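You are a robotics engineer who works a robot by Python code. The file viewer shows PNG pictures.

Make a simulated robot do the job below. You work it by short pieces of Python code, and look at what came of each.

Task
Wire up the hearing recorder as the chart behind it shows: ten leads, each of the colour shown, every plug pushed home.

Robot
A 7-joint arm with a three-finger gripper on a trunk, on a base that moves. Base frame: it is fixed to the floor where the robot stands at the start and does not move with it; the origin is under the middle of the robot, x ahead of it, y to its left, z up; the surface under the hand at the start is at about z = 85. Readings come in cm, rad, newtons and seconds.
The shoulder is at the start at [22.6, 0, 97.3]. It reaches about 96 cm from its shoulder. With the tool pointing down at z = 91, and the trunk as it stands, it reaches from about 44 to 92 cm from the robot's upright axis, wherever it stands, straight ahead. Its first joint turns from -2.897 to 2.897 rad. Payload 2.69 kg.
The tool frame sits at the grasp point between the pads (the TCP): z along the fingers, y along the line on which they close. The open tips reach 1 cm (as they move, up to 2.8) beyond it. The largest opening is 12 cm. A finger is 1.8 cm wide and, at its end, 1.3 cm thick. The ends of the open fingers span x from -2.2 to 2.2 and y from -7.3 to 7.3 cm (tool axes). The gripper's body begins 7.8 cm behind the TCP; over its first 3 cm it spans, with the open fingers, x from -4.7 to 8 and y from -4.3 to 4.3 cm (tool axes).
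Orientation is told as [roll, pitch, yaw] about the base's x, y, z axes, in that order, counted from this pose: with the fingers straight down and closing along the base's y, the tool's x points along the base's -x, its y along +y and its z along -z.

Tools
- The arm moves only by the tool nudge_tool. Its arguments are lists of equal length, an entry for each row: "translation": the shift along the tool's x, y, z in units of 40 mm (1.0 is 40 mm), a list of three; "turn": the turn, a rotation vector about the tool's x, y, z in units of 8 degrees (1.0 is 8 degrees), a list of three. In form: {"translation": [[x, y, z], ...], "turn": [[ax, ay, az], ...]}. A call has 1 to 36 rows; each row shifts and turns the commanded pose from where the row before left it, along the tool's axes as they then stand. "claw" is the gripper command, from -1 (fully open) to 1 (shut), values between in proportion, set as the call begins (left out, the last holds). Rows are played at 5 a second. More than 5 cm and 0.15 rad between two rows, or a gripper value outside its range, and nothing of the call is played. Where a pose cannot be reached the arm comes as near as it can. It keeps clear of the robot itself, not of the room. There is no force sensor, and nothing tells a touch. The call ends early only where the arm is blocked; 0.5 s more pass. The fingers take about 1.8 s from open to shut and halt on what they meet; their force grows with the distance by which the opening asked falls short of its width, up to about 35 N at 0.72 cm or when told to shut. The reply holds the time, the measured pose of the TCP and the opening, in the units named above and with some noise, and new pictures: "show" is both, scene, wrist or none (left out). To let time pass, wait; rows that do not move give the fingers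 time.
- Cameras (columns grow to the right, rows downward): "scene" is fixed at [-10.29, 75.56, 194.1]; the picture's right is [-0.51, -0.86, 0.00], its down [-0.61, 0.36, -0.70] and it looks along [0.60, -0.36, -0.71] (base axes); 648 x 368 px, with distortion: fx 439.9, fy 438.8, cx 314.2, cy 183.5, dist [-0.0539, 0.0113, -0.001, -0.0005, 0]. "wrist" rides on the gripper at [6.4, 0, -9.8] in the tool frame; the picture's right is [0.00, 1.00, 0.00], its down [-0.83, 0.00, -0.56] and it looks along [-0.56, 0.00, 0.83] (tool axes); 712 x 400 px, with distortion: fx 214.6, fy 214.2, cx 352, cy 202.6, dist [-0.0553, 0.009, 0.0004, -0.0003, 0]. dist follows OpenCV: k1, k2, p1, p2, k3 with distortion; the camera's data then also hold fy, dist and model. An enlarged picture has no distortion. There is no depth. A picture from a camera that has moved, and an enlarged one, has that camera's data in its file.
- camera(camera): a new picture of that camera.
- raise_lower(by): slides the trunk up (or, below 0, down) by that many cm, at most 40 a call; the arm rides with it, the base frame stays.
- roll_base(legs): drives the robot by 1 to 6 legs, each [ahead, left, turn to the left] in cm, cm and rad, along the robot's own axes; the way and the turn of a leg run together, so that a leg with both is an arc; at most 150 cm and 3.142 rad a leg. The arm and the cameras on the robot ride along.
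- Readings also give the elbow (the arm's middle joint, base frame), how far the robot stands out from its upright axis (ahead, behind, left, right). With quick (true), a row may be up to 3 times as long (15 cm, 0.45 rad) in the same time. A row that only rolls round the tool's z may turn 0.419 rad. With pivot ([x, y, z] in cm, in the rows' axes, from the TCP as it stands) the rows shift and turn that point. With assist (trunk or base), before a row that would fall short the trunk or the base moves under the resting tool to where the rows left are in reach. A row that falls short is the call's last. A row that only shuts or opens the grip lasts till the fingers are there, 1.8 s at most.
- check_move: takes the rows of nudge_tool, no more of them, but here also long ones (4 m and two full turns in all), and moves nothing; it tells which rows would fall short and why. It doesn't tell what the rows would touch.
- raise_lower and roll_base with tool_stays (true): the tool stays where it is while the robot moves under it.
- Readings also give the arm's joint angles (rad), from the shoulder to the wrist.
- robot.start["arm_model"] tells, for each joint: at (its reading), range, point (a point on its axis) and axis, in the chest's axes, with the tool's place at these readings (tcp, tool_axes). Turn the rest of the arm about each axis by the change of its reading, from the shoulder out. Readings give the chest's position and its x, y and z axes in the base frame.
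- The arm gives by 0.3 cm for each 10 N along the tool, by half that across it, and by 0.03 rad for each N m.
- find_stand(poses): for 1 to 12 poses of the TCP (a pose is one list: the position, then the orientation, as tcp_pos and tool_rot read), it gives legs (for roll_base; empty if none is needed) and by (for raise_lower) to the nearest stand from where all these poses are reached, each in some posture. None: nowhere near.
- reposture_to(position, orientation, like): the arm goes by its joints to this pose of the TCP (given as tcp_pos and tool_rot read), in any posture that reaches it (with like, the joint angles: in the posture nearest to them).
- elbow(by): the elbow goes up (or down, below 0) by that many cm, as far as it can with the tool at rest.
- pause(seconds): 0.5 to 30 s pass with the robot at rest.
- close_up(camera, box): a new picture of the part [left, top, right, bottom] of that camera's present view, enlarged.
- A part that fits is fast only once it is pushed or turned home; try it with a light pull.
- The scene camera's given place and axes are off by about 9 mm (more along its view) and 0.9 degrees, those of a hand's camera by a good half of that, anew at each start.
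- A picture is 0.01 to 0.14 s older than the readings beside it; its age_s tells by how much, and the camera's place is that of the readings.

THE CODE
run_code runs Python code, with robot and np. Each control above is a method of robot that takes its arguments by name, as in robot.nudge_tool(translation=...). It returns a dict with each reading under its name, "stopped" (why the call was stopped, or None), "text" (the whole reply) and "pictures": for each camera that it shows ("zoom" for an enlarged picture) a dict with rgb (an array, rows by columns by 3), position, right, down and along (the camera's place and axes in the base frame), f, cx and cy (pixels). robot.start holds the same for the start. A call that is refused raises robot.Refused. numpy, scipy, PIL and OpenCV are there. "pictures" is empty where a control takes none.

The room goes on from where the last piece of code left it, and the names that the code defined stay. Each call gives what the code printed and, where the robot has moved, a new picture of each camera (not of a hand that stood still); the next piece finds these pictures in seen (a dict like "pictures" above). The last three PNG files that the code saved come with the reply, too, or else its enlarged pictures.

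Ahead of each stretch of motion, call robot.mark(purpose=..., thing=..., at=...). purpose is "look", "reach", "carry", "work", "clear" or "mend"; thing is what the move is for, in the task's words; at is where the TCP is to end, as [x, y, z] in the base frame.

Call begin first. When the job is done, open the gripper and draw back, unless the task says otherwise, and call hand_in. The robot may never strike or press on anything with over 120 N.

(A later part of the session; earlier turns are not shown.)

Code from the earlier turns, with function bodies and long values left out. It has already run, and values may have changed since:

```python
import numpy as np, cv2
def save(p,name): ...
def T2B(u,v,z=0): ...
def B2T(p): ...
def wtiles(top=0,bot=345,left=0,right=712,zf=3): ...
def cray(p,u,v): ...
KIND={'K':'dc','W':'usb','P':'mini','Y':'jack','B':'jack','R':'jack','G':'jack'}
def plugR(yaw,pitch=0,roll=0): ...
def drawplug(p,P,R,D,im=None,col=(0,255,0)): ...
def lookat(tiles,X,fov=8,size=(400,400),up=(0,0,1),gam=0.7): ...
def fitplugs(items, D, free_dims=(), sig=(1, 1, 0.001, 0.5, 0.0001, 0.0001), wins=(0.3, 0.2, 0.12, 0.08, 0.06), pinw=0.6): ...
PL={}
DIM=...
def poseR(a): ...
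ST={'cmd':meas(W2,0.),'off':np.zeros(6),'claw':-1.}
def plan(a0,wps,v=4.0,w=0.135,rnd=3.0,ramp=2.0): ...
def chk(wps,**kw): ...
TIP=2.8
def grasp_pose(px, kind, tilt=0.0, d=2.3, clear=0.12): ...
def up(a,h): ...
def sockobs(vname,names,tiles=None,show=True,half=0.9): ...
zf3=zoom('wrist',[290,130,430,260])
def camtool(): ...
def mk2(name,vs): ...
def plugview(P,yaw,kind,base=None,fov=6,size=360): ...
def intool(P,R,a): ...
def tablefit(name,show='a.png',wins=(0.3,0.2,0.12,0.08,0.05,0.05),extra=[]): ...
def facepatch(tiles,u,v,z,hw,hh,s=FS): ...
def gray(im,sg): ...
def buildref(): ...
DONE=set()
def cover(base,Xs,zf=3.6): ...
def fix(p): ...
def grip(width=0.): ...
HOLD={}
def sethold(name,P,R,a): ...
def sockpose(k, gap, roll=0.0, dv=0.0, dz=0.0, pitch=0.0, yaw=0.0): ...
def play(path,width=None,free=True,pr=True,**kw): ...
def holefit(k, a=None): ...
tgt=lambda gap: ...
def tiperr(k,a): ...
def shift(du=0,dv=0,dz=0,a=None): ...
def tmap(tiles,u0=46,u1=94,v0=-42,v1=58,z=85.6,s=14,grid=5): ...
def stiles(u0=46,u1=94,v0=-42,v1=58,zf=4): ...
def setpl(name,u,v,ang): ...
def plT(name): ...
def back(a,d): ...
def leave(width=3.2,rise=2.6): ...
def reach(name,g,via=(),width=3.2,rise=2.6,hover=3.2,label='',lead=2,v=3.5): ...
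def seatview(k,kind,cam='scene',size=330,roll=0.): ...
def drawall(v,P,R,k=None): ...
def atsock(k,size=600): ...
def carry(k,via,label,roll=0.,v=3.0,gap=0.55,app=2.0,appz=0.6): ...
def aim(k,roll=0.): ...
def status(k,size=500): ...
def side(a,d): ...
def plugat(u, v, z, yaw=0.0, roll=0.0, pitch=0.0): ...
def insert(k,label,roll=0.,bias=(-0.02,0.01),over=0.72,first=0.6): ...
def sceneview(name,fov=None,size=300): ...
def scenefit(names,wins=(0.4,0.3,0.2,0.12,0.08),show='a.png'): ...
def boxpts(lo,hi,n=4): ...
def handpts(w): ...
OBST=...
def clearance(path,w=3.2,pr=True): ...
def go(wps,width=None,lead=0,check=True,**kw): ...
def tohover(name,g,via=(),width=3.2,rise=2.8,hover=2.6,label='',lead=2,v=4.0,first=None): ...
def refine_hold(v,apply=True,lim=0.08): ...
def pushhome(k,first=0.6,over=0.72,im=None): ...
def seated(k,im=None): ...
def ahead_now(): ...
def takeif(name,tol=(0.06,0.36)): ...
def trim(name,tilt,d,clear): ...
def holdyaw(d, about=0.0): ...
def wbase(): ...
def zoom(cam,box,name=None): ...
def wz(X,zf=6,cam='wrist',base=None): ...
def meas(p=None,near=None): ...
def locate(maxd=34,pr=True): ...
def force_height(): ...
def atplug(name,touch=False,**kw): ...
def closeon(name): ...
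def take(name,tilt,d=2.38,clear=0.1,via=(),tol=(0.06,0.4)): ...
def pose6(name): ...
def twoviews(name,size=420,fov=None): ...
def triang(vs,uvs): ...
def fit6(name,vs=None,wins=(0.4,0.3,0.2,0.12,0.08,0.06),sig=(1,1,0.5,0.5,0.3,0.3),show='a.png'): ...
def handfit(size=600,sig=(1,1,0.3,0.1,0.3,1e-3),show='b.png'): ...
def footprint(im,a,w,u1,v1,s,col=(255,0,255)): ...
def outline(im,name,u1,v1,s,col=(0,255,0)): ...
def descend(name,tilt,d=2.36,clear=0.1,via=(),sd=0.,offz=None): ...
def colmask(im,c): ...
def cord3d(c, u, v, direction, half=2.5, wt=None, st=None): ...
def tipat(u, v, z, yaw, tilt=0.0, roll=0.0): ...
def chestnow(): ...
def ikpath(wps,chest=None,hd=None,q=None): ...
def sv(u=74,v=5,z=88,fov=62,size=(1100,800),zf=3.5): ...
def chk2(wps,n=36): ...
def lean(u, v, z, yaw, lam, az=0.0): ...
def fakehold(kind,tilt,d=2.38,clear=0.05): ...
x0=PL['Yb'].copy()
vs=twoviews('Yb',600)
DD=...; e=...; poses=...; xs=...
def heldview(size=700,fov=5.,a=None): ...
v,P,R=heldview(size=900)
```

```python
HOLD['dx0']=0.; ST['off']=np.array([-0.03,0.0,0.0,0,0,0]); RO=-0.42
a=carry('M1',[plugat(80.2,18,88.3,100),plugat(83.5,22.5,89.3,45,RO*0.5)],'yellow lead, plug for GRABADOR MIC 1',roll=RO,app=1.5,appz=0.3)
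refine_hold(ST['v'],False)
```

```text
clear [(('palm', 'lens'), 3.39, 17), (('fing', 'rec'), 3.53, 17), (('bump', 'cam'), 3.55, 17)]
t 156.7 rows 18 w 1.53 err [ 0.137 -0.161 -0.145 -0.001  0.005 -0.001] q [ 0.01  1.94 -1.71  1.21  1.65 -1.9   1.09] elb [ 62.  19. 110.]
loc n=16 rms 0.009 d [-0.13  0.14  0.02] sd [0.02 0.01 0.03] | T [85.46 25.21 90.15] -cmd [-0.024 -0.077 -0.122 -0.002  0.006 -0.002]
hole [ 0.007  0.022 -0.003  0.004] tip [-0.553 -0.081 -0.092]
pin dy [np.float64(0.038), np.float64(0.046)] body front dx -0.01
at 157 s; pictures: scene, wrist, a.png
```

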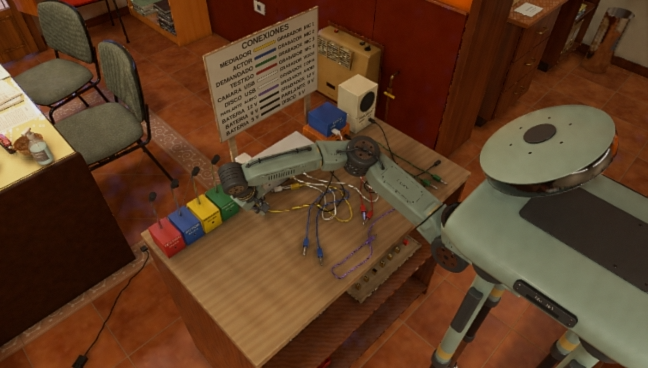

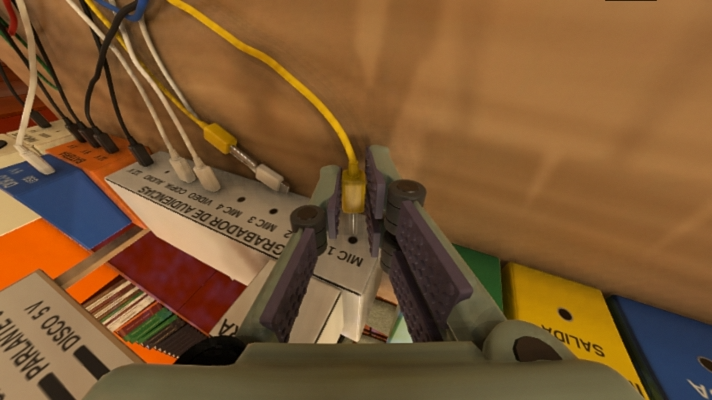

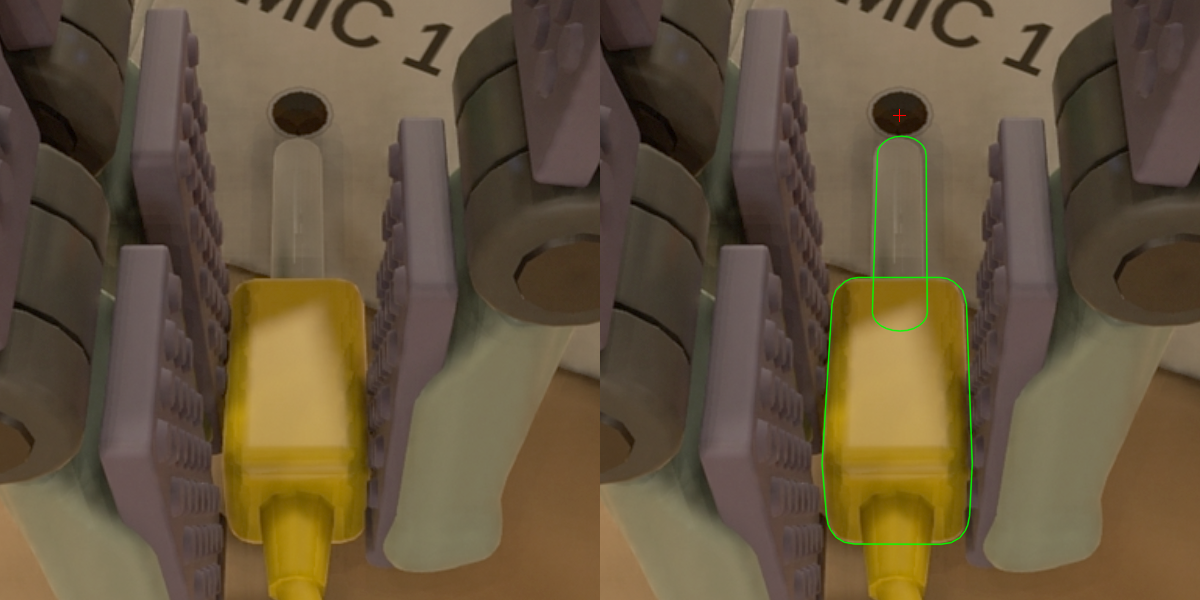

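```python
refine_hold(ST['v'])
insert('M1','yellow plug into GRABADOR MIC 1',roll=RO,bias=(-0.01,0.01),first=0.7,over=0.75)
```

```text
pin dy [np.float64(0.038), np.float64(0.046)] body front dx -0.01
trim v 0.046 z 0.133
pin dy [np.float64(-0.012), np.float64(-0.026)] body front dx -0.05
entered [ 0.682 -0.002  0.061] +dx 0.63
t 160.1 rows 9 w 1.53 err [ 0.176 -0.014 -0.147  0.003  0.003  0.003] q [-0.05  1.92 -1.74  1.03  1.62 -1.89  0.96] elb [ 62.  21. 109.]
loc n=17 rms 0.010 d [-0.11  0.04  0.04] sd [0.02 0.01 0.02] | T [88.96 25.27 90.35] -cmd [ 0.07  -0.017 -0.094 -0.001  0.004  0.003]
pin dy [np.float64(-0.176), np.float64(0.118)] body front dx -0.022
tip [2.934 0.048 0.048] gap to face -0.010
at 160 s; pictures: scene, wrist, a.png
```

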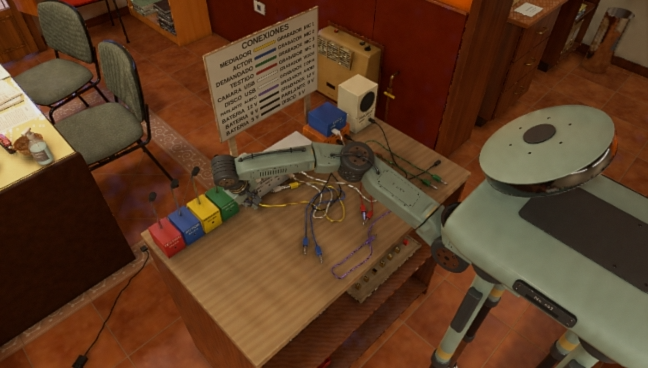

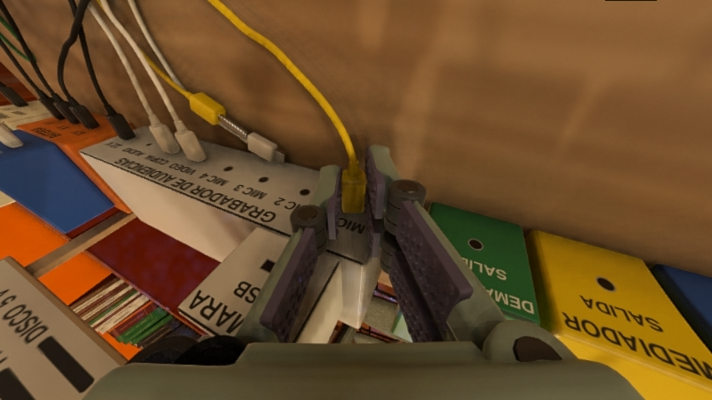

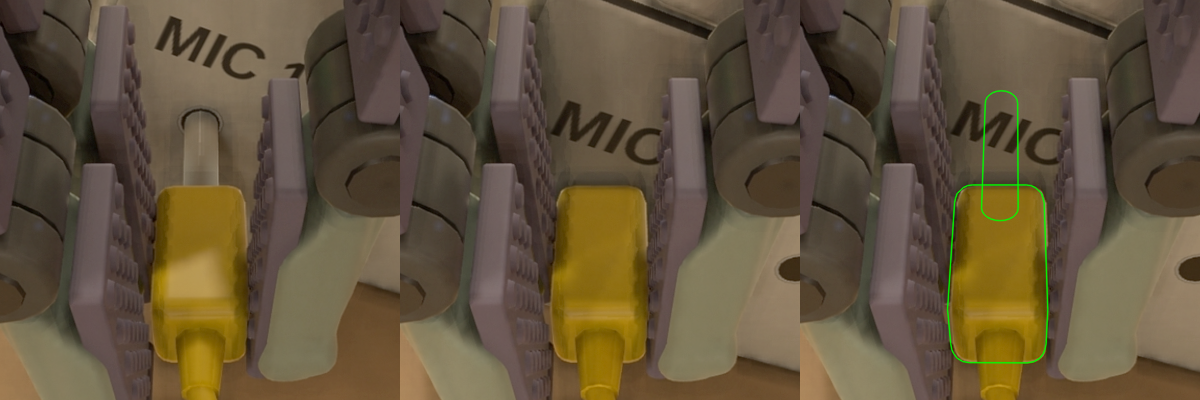

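```python
w_=wtiles(0,260,0,380,zf=3); s_=stiles(60,92,-12,28,zf=6)
save(np.hstack([tmap(w_,72,94,-4,26,z=85.7,s=24),tmap(s_,72,94,-4,26,z=85.7,s=24)]),'a.png')
save(tmap(s_,56,92,-14,30,z=85.7,s=24),'b.png')
```

```text
at 160 s; pictures: a.png, b.png
```

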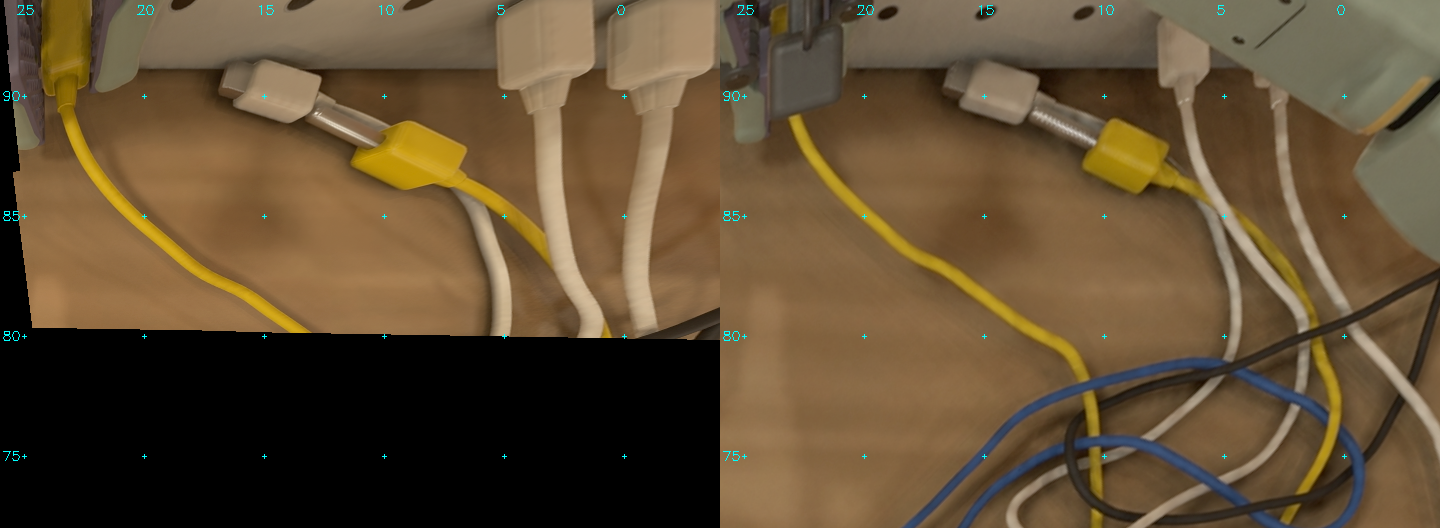

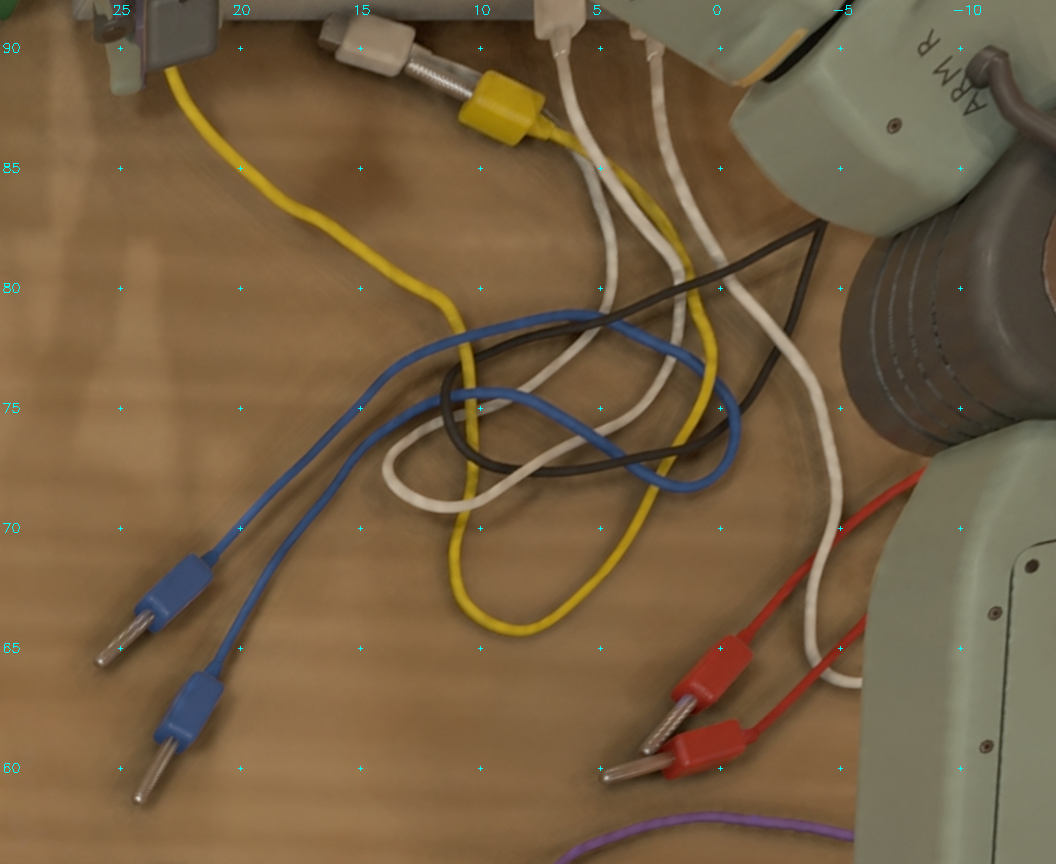

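```python
setpl('W1a',90.4,15.9,75); setpl('Ya',87.6,10.7,66); PL['Ya'][2]=0.4; PL['Ya'][5]=0.6
vs1=twoviews('W1a',500,8); vs2=twoviews('Ya',500,9)
save(np.vstack([np.hstack([v['rgb'] for v in vs2]+[vs1[0]['rgb']])]),'b.png')
im1=fit6('W1a',vs1,show=None); im2=fit6('Ya',vs2,show=None,sig=(1,1,0.5,0.5,0.3,0.5))
save(np.hstack([im2,im1[:,:500]]),'a.png')
```

```text
W1a [90.678 15.667 74.527] dz 0.04 pitch 0.021 roll 0.006 res 0.008
Ya [88.002 10.427 66.582] dz 0.02 pitch 0.054 roll 0.033 res 0.011
at 160 s; pictures: b.png, a.png
```

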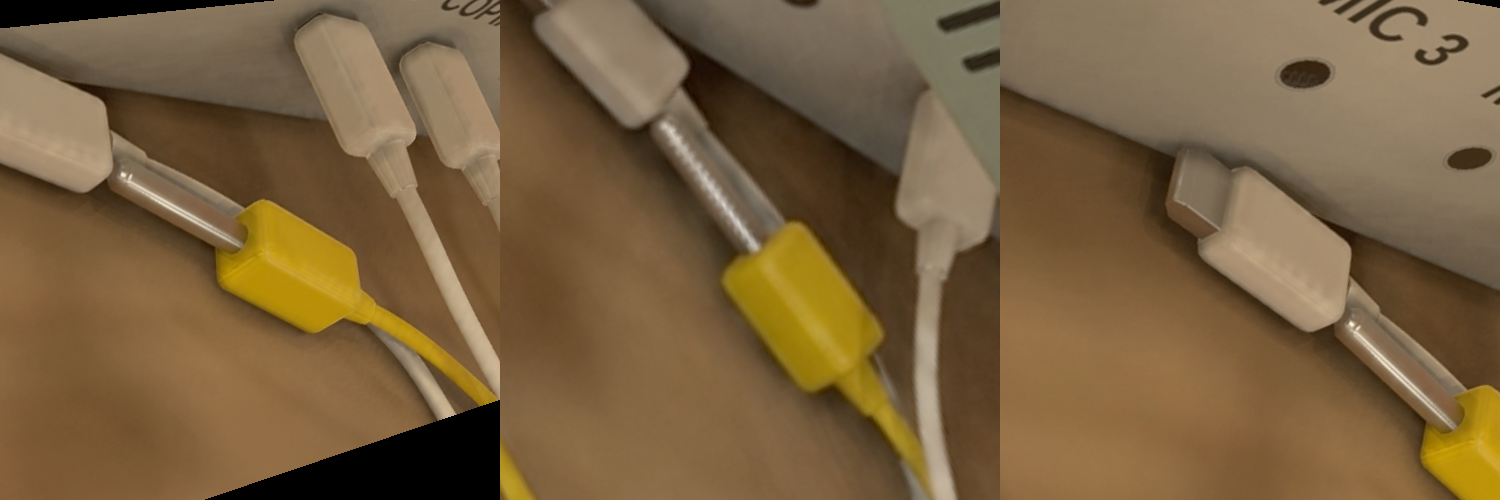

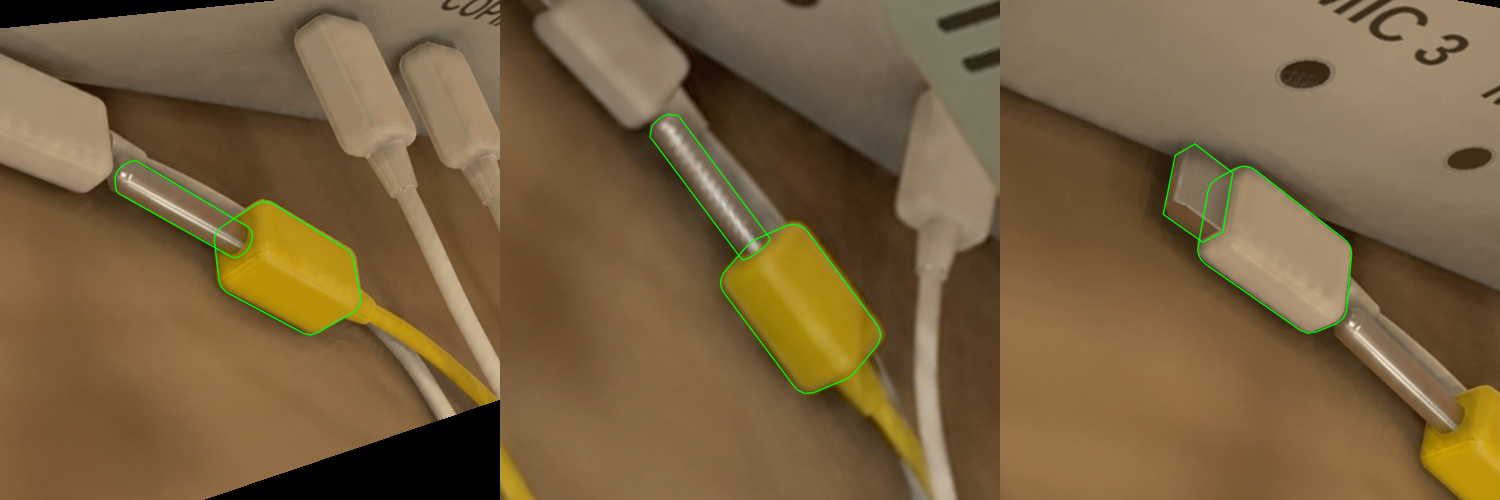

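```python
C,Rc=camtool()
for nm,(u,v),x in (('knuckle outer',(157,525),0.9),('knuckle inner',(376,525),0.9),('knuckle top',(268,452),0.9),('tip outer',(381,245),0.85),('tip inner',(515,224),0.85),('pad top inner',(440,487),0.85),('mid outer',(345,350),0.85),('f knuckle outer',(1253,368),2.2),('f tip outer',(983,125),2.15)):
    d=Rc@cray(zf3,u/2-.25,v/2-.25); print(nm,(C+d*(x-C[0])/d[0]).round(2))
print(B2T(pose6('W1a')[0]-2.8*pose6('W1a')[1][:,0]))
```

```text
knuckle outer [ 0.9  -3.66 -2.38]
knuckle inner [ 0.9  -2.13 -2.37]
knuckle top [ 0.9  -3.11 -1.47]
tip outer [ 0.85 -2.92  2.28]
tip inner [ 0.85 -1.63  2.81]
pad top inner [ 0.85 -1.76 -1.85]
mid outer [ 0.85 -2.86  0.17]
f knuckle outer [ 2.2   3.69 -2.36]
f tip outer [2.15 2.91 2.23]
[89.931 12.969 85.484]
at 160 s; pictures: none, as the robot has not moved
```

```python
import inspect
print(ST)
print(HOLD)
print(DONE)
img=tmap(stiles(48,95,-42,60,85.5),48,95,-42,60,s=14)
save(img,'a.png')
```

```text
{'cmd': array([79.549, 47.064, 90.447,  0.259,  0.136, -0.418]), 'off': array([-0.03,  0.  ,  0.  ,  0.  ,  0.  ,  0.  ]), 'claw': 0.4666666666666667, 'last': {'stopped': None, 'text': "time_s: 160.1\ntcp_pos: [79.86, 46.98, 90.39]\ntool_rot: [-0.422, -0.127, 0.318]\nwidth: 1.53\njoint angles: [-0.051, 1.922, -1.745, 1.033, 1.616, -1.887, 0.963]\nelbow: [61.9, 21.19, 109.07]\njoints allow a turn about the tool's z of: [2.094, -3.84]\ntrunk travel left (down, up): [-55.1, 6.2]\nrobot x, y, heading: [8.3, 2.47, 0.256]\nstands out: [83.6, 30.6, 40.9, 30.6]\nchest position: [20.74, 5.54, 97.14]\nchest axes: [[0.9681, 0.2506, -0.0003], [-0.2506, 0.9681, 0.0], [0.0003, 0.0001, 1.0]]", 'time_s': 160.1, 'tcp_pos': [79.86, 46.98, 90.39], 'tool_rot': [-0.422, -0.127, 0.318], 'width': 1.53, 'joint angles': [-0.051, 1.922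, -1.745, 1.033, 1.616, -1.887, 0.963], 'elbow': [61.9, 21.19, 109.07], "joints allow a turn about the tool's z of": [2.094, -3.84], 'trunk travel left (down, up)': [-55.1, 6.2], 'robot x, y, heading': [8.3, 2.47, 0.256], 'stands out': [83.6, 30.6, 40.9, 30.6], 'chest position': [20.74, 5.54, 97.14], 'chest axes': [[0.9681, 0.2506, -0.0003], [-0.2506, 0.9681, 0.0], [0.0003, 0.0001, 1.0]], 'pictures': {}}, 'meas': array([79.726, 47.05 , 90.3  ,  0.262,  0.139, -0.415]), 'loc': array([79.619, 47.047, 90.353,  0.259,  0.14 , -0.415]), 'pl': (array([72.692, 36.856, 85.75 ]), array([[-0.568, -0.823,  0.   ],
       [ 0.823, -0.568, -0.   ],
       [ 0.   , -0.   ,  1.   ]])), 'hf': (np.float64(0.006702496229812005), np.float64(0.022020191996551364), np.float64(-0.0031476085736634237), np.float64(0.003782233321367392)), 'v': {'rgb': array([[[ 52,  36,  33],
        [ 54,  38,  35],
        [ 54,  39,  35],
        ...,
        [ 69,  54,  48],
        [ 70,  54,  48],
        [ 69,  54,  47]],

       [[ 52,  36,  33],
        [ 52,  38,  33],
        [ 54,  39,  35],
        ...,
        [ 69,  54,  48],
        [ 69,  54,  47],
        [ 69,  54,  47]],

       [[ 54,  36,  33],
        [ 54,  38,  35],
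        [ 54,  38,  35],
        ...,
        [ 69,  54,  47],
        [ 68,  52,  45],
        [ 69,  54,  47]],

       ...,

       [[154, 120,  80],
        [154, 120,  80],
        [154, 121,  80],
        ...,
        [126,  91,  54],
        [126,  91,  54],
        [127,  91,  54]],

       [[153, 121,  81],
        [154, 120,  80],
        [154, 121,  81],
        ...,
        [126,  91,  54],
        [127,  91,  54],
        [127,  91,  54]],

       [[155, 122,  82],
        [154, 121,  81],
        [154, 120,  81],
        ...,
        [126,  91,  54],
        [127,  91,  55],
        [127,  91,  54]]], shape=(600, 600, 3), dtype=uint8), 'position': array([67.893, 47.333, 98.03 ]), 'right': array([ 0.239, -0.884,  0.401]), 'down': array([-0.622, -0.457, -0.635]), 'along': array([ 0.745, -0.098, -0.66 ]), 'f': np.float64(1303.4156490403345), 'cx': 299.5, 'cy': 299.5, 'fixed': True}, 'tg': <function insert.<locals>.<lambda> at 0x7fdc56389260>}
{'name': 'Yb', 'p': array([-2.238,  0.026,  2.73 ]), 'R': array([[-0.99 ,  0.   , -0.141],
       [ 0.   ,  1.   ,  0.   ],
       [ 0.141,  0.   , -0.99 ]]), 'D': {'L': 2.8, 'W': 1.5, 'H': 1.5, 'r': 0.3, 'pl': 2.95, 'pw': 0.635, 'ph': 0.635, 'ch': 0.13}, 'dx0': 0.0}
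{'VID', 'P9', 'B12', 'COP', 'DU', 'M1', 'B9', 'B5', 'G12'}
at 160 s; pictures: a.png
```

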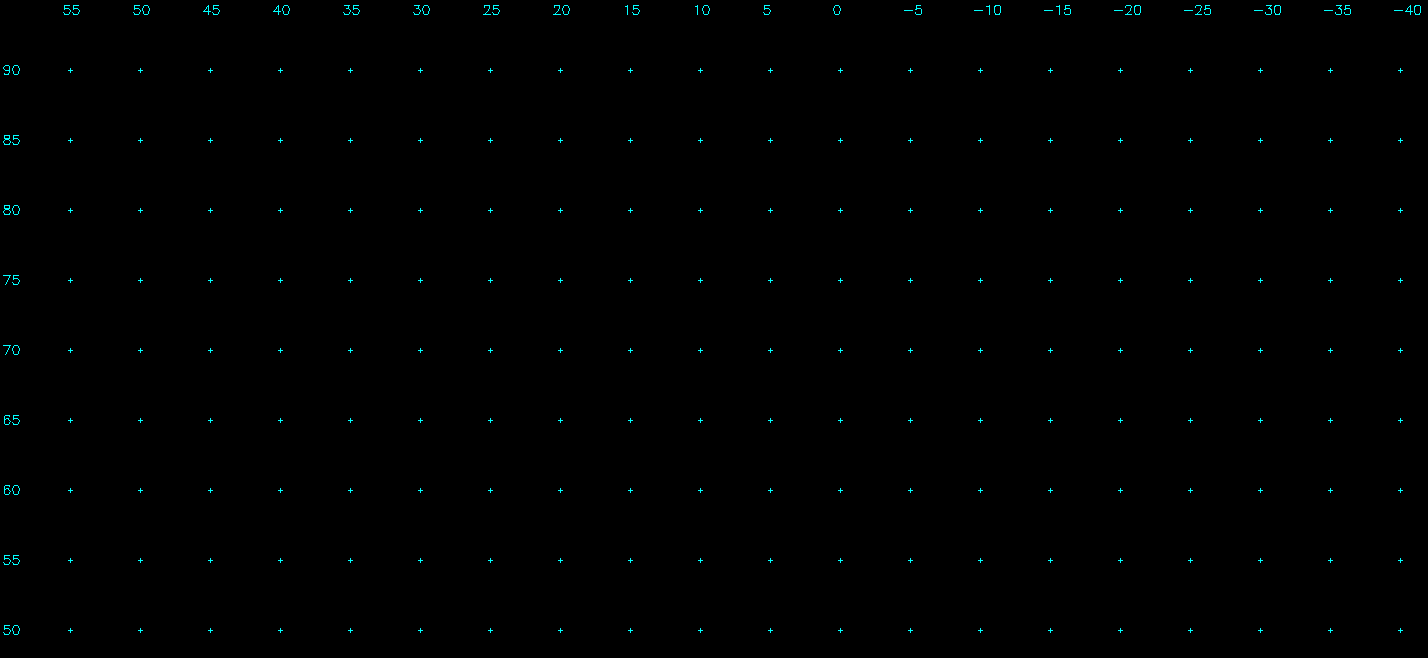

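```python
img=tmap(stiles(48,95,-42,60),48,95,-42,60,s=14)
save(img,'a.png')
```

```text
at 160 s; pictures: a.png
```

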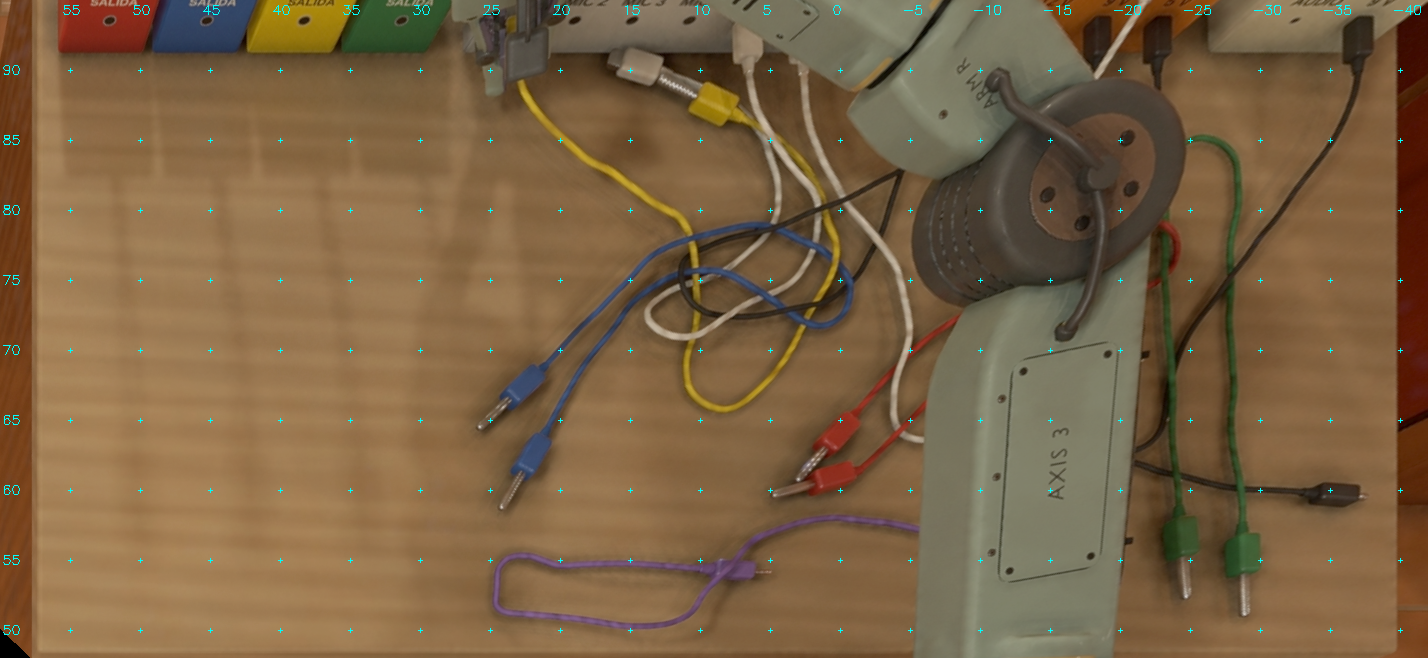

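```python
print(OBST); print(TIP, KIND)
img=tmap(stiles(76,95,-2,30,zf=6),76,95,-2,30,s=40)
save(img,'a.png')
```

```text
{'rec': ((91.57592677305767, -6, 85), (102.57592677305767, 26.5, 92.3)), 'bat': ((91.57592677305767, -23, 85), (102.57592677305767, -9.3, 92.3)), 'disc': ((91.57592677305767, -21, 92), (101.57592677305767, -11.3, 98.25)), 'spk': ((91.47592677305768, -37.5, 85), (101.57592677305767, -26.8, 102.7)), 'cam': ((91.57592677305767, 19.2, 92), (98.57592677305767, 25.3, 98.25)), 'camtop': ((92.87592677305767, 20.2, 98), (97.57592677305767, 24.3, 102.5)), 'lens': ((90.07592677305767, 20.85, 98.75), (93.57592677305767, 23.75, 101.7)), 'mics': ((91.57592677305767, 29.3, 85), (100.57592677305767, 56, 92.1)), 'necks': ((94.07592677305767, 30.8, 92), (98.57592677305767, 54.3, 109.5)), 'chart': ((103.57592677305767, -16, 85), (106.57592677305767, 42, 135))}
2.8 {'K': 'dc', 'W': 'usb', 'P': 'mini', 'Y': 'jack', 'B': 'jack', 'R': 'jack', 'G': 'jack'}
at 160 s; pictures: a.png
```

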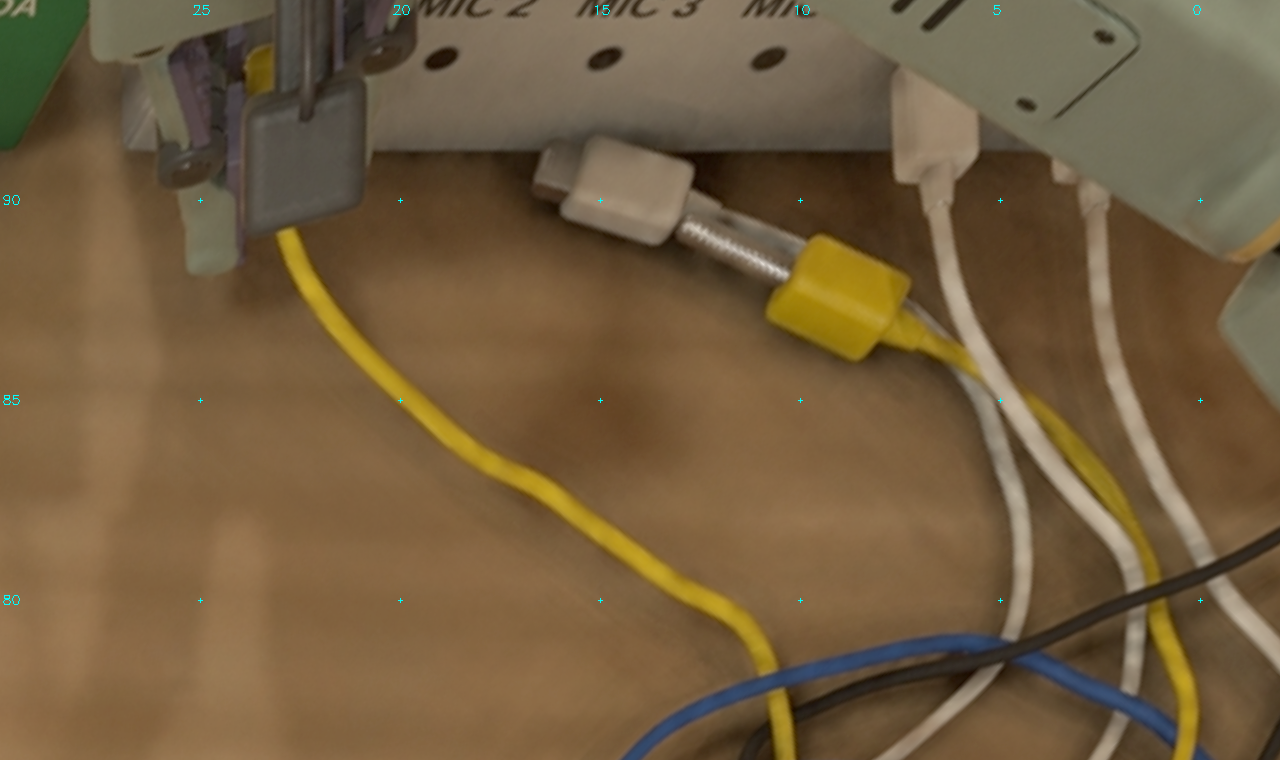

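```python
scenefit(['Ya','W1a']); print(plT('Ya'),plT('W1a'))
def pinchpose(n,x,y,z,dyaw=0.,tilt=0.,roll=0.):
    u,v,an=plT(n); c,s=np.cos(np.radians(an)),np.sin(np.radians(an))
    return tipat(u+x*c-y*s,v+x*s+y*c,z,an+dyaw,tilt,roll)
c=ST['cmd']+ST['off']; fz=poseR(c)[:,2]
first=c.copy(); first[:3]+=-1.9*fz+T2B(-0.9,0,0)
for rl in (-2.5,2.5):
    g=pinchpose('Ya',1.1,0.3,85.6,roll=rl); print(rl,B2T(poseR(g)[:,2]))
g=pinchpose('Ya',1.1,0.3,85.6,roll=-2.5)
wps=[first,tipat(85.3,22.0,91.0,12,6,-12),tipat(86.3,14.5,90.6,52,2,-3),up(g,2.8)]
path=plan(ST['cmd'],wps,v=[2.0,3.5,3.5,2.5],ramp=1.8); print(len(path)); clearance(path,2.8); clearance([g],2.1)
chk2(wps+[g])
```

```text
Ya [88.198 10.21  61.511] moved [ 0.245 -0.16  -0.089] res 0.019
W1a [90.703 15.633 73.013] moved [ 0.032 -0.027 -0.026] res 0.008
[88.198 10.21  61.511] [90.703 15.633 73.013]
-2.5 [ 0.038 -0.021 -0.999]
2.5 [-0.038  0.021 -0.999]
13
clear [(('fing', 'rec'), 0.24, 12), (('fing', 'mics'), 0.92, 0), (('bump', 'lens'), 1.26, 6)]
clear [(('fing', 'rec'), 0.01, 0), (('bump', 'cam'), 3.72, 0), (('bump', 'lens'), 4.51, 0)]
at 160 s; pictures: scene, wrist, a.png
```

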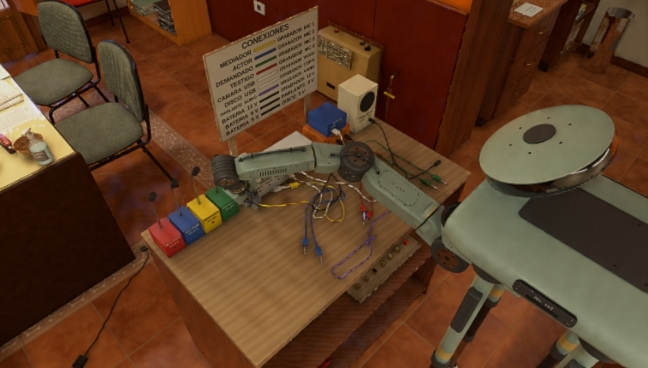

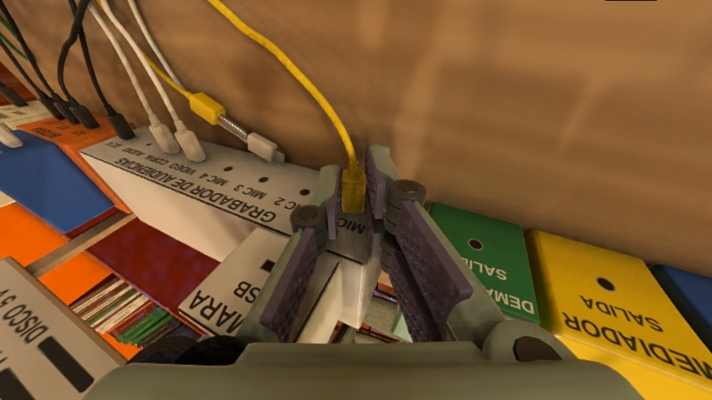

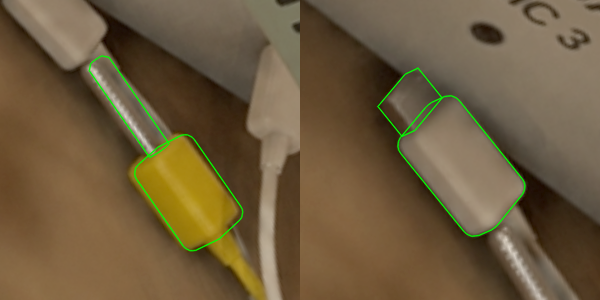

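```python
setpl('Ya',88.0,10.43,66.6)
g=pinchpose('Ya',1.1,0.3,85.6,roll=-2.5)
wps=[first,tipat(85.3,22.0,91.0,12,6,-12),tipat(86.0,14.5,90.6,52,2,-3),up(side(g,0.25),2.8)]
print(chk2(wps+[g]))
robot.mark(purpose='reach',thing='yellow lead, free plug (by its pin, to draw it out)',at=g[:3].tolist())
go(wps,width=2.6,lead=2,v=[2.0,3.5,3.5,2.5],ramp=1.8)
a=locate()
t=wz(T2B(89,11,85.7),3); v=lookat([t],T2B(89,11,85.7),12,(800,800),up=plugR(PL['Ya'][3])[:,0])
save(v['rgb'],'b.png'); tablefit('Ya'); print(plT('Ya'))
```

```text
every row is in reach
clear [(('fing', 'rec'), 0.44, 0), (('fing', 'mics'), 0.97, 0), (('palm', 'lens'), 1.31, 0)]
t 163.8 rows 15 w 2.62 err [ 0.025 -0.153 -0.192  0.003  0.001  0.001] q [ 0.52  1.82 -1.41  1.41  1.75 -1.75 -0.24] elb [ 65.   2. 107.]
loc n=10 rms 0.012 d [-0.19  0.1   0.12] sd [0.03 0.02 0.02] | T [87.67 11.64 91.13] -cmd [-0.161 -0.098 -0.072  0.001  0.002  0.001]
Ya moved [ 0.068 -0.061 -0.051] res 0.009
[88.05  10.353 63.706]
at 164 s; pictures: scene, wrist, b.png, a.png
```

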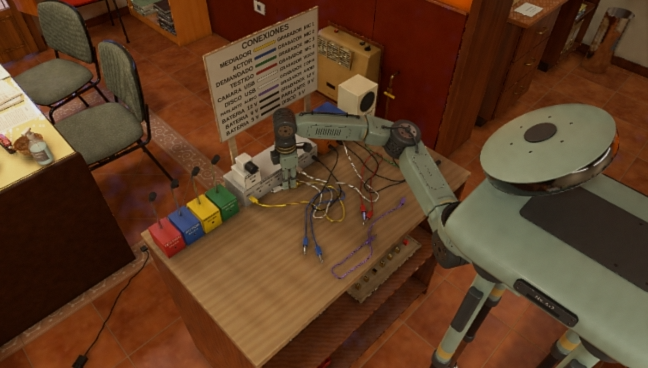

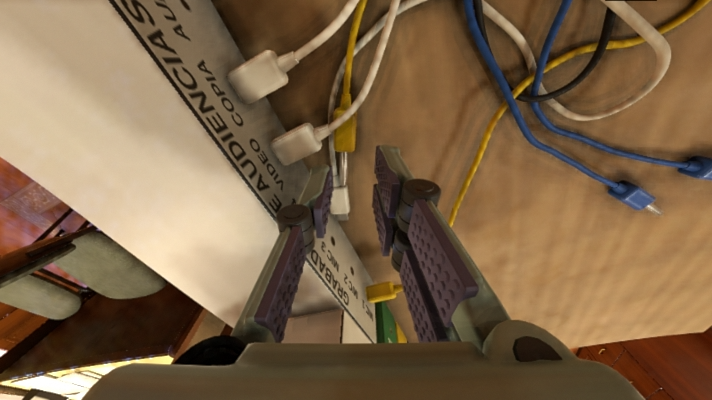

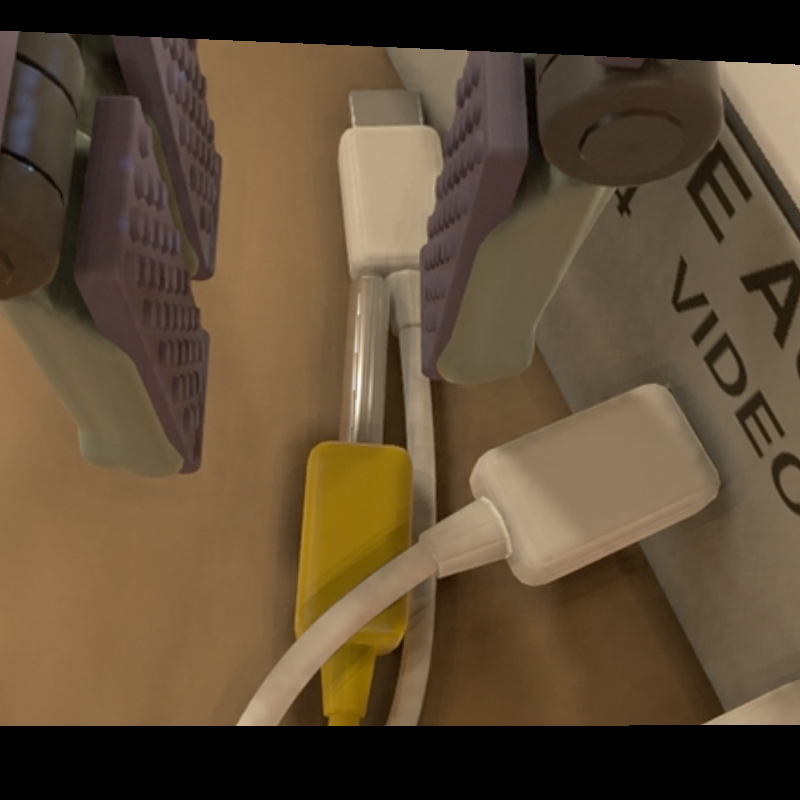

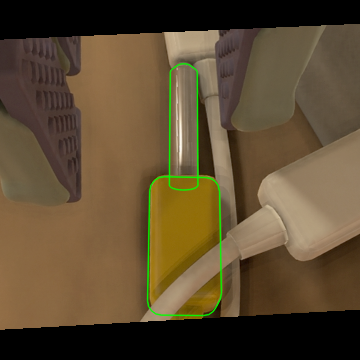

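```python
g=pinchpose('Ya',1.1,0.36,85.64,dyaw=2.9,roll=-2.5)
o=(ST['loc']-ST['cmd'])[:3].copy(); o[2]=0.0; ST['off']=np.r_[o,0,0,0]
clearance([g],2.1)
go([g],width=2.1,v=0.9,ramp=1.3)
a=atplug('Ya')
t=wz(T2B(88.6,11.3,85.7),4); v=lookat([t],T2B(88.6,11.3,85.7),8,(800,800),up=plugR(PL['Ya'][3])[:,0])
save(v['rgb'],'b.png'); print(plT('Ya'))
```

```text
clear [(('fing', 'rec'), 0.21, 0), (('bump', 'cam'), 3.71, 0), (('palm', 'rec'), 4.56, 0)]
clear [(('fing', 'rec'), 0.21, 4), (('bump', 'cam'), 3.71, 4), (('palm', 'rec'), 4.56, 4)]
t 165.1 rows 5 w 2.12 err [-0.159 -0.115 -0.038  0.002  0.     0.004] q [ 0.52  1.78 -1.43  1.43  1.72 -1.73 -0.23] elb [ 65.   2. 105.]
loc n=9 rms 0.013 d [-0.03  0.12  0.05] sd [0.03 0.02 0.02] | T [88.09 11.64 88.44] -cmd [-0.2   -0.008  0.007  0.001  0.     0.002]
Ya moved [ 0.008 -0.003 -0.004] res 0.005
plug in tool [ 1.203 -0.374  2.711] yaw -0.056
[88.057 10.348 63.47 ]
at 165 s; pictures: scene, wrist, a.png, b.png
```

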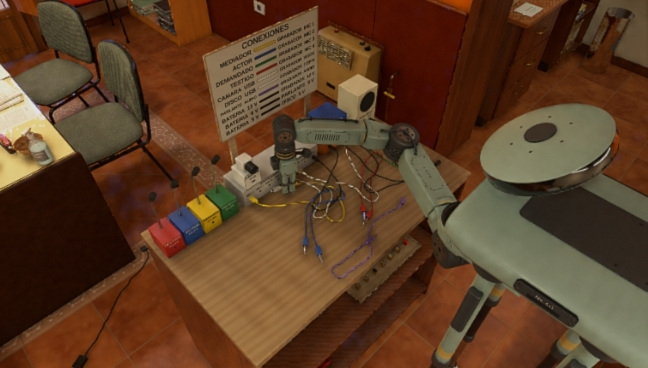

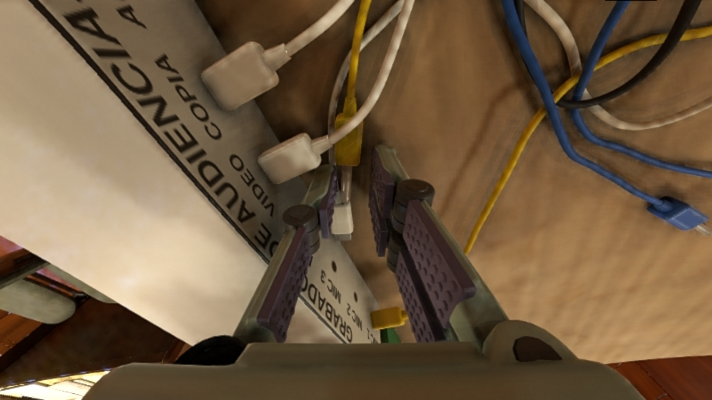

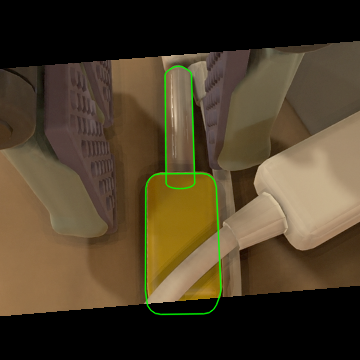

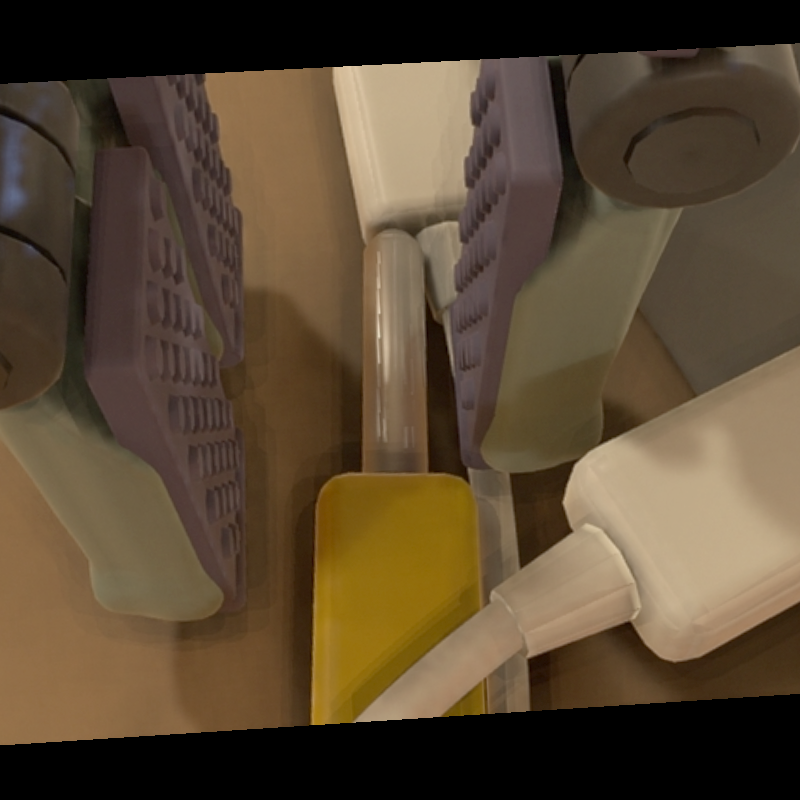

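```python
c=ST['cmd'].copy()
robot.mark(purpose='carry',thing='yellow lead, free plug (drawn out from under the VIDEO cord)',at=(side(back(c,-3.8),3.8)[:3]).tolist())
play([up(c,-0.12)],pr=False); grip(0.)
a=locate(); 
t=wz(T2B(88.6,11.3,85.7),4); v=lookat([t],T2B(88.6,11.3,85.7),8,(600,600),up=plugR(PL['Ya'][3])[:,0]); im1=v['rgb']
w=ST['last']['width']; print('width',w)
if 0.6<w<1.6:
    c=ST['cmd']+ST['off']
    go([up(side(back(c,-0.3),2.1),0.3),up(side(back(c,-3.7),3.7),0.2)],v=1.6,ramp=1.5)
    a=locate(); cc=a[:3]+2.8*poseR(a)[:,2]
    t=wz(cc,2.5); v=lookat([t],cc,14,(600,600),up=plugR(PL['Ya'][3])[:,0]); im1=np.hstack([im1,v['rgb']])
save(im1,'a.png')
```

```text
t 166.9 width 0.01 None
loc n=7 rms 0.010 d [-0.16  0.12 -0.06] sd [0.02 0.02 0.02] | T [88.06 11.7  88.52] -cmd [-0.241  0.044  0.206  0.002  0.001 -0.   ]
width 0.01
at 167 s; pictures: scene, wrist, a.png
```

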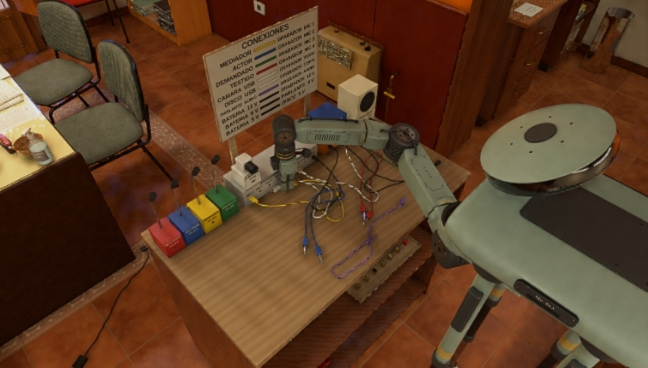

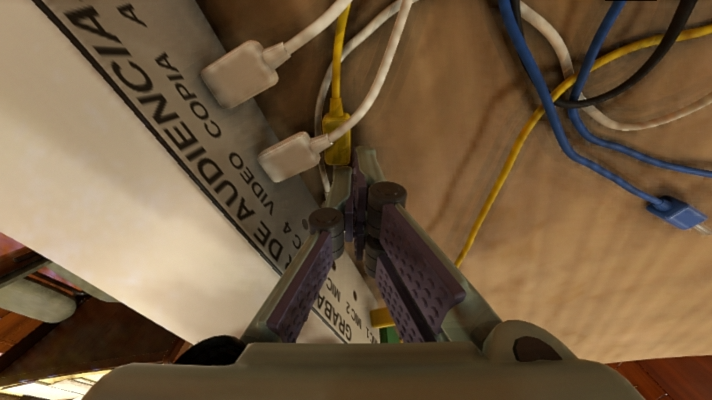

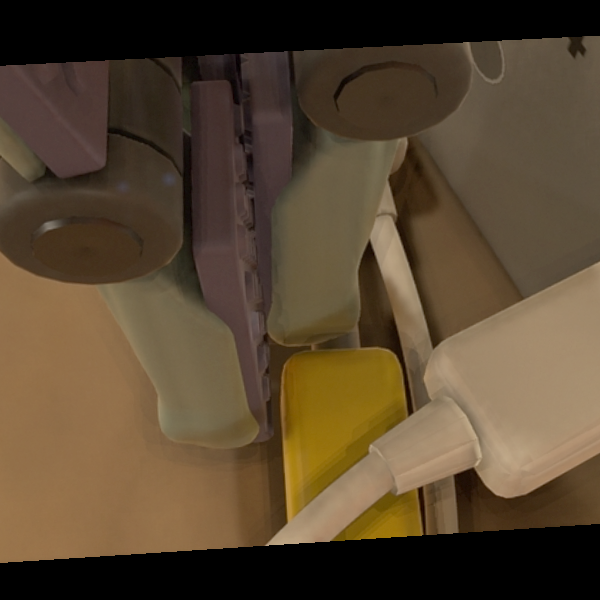

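```python
def lookhand(fov=12,size=600,zf=3,dz=0.):
    a=ST['loc']; cc=a[:3]+(2.8+dz)*poseR(a)[:,2]; t=wz(cc,zf); return lookat([t],cc,fov,(size,size),up=plugR(a[3])[:,0])['rgb']
im0=lookhand()
c=ST['cmd']+ST['off']
robot.mark(purpose='mend',thing='yellow lead, free plug (slid out from under the VIDEO cord)',at=(side(back(c,-0.4),2.4)[:3]).tolist())
go([side(back(c,-0.2),2.4)],v=0.7,ramp=1.3)
a=locate()
save(np.hstack([im0,lookhand()]),'a.png')
```

```text
clear [(('fing', 'rec'), 0.43, 0), (('bump', 'cam'), 3.59, 2), (('bump', 'lens'), 4.42, 4)]
t 168.2 rows 5 w 0.01 err [ 0.043 -0.018 -0.011  0.003  0.001  0.002] q [ 0.53  1.8  -1.44  1.5   1.74 -1.71 -0.17] elb [ 65.   2. 106.]
loc n=8 rms 0.013 d [-0.09  0.02 -0.03] sd [0.02 0.02 0.02] | T [86.12 12.71 88.27] -cmd [-0.031 -0.032 -0.043  0.001  0.     0.001]
at 168 s; pictures: scene, wrist, a.png
```

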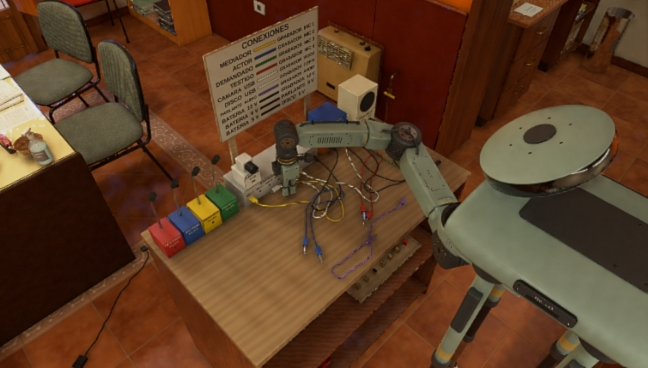

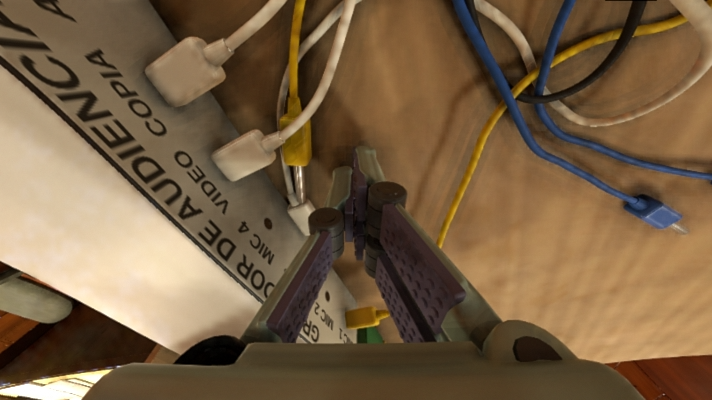

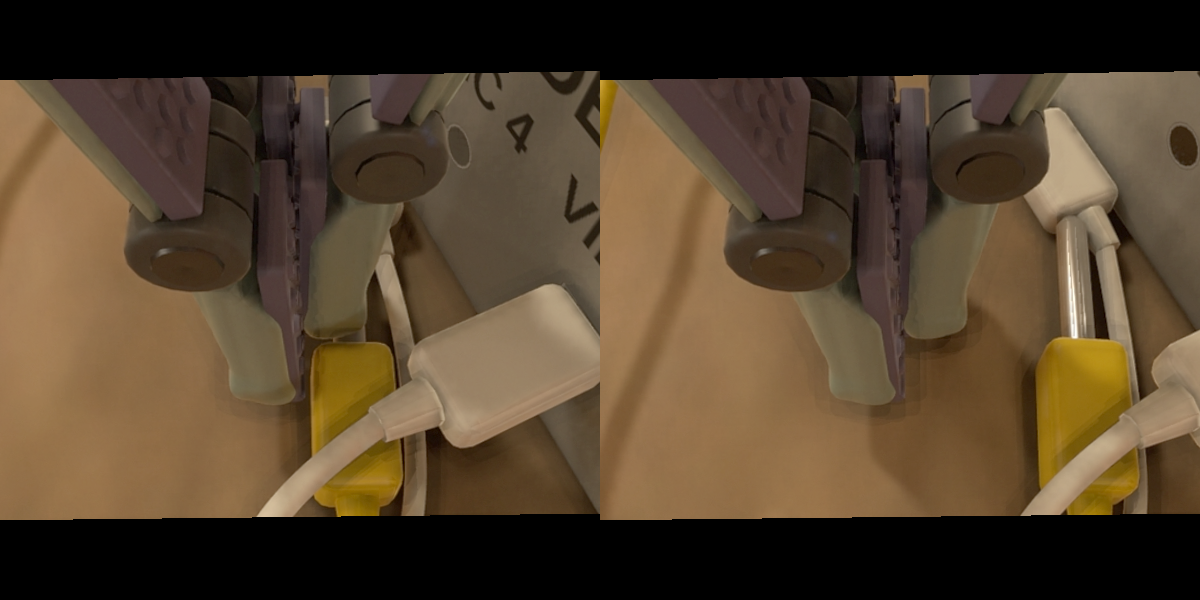

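```python
setpl('Ya',88.45,10.2,66); tablefit('Ya',show='b.png'); print(plT('Ya'))
setpl('W1a',90.7,15.6,78); scenefit(['W1a'],show='c.png'); print(plT('W1a'))
img=tmap(wtiles(),79,93,1,21,z=85.3,s=55,grid=1)
save(img,'a.png')
```

```text
Ya moved [ 0.386  0.134 -0.058] res 0.008
[88.857 10.232 62.696]
W1a [90.663 15.773 90.425] moved [-0.08   0.158  0.217] res 0.005
[90.663 15.773 90.425]
at 168 s; pictures: b.png, c.png, a.png
```

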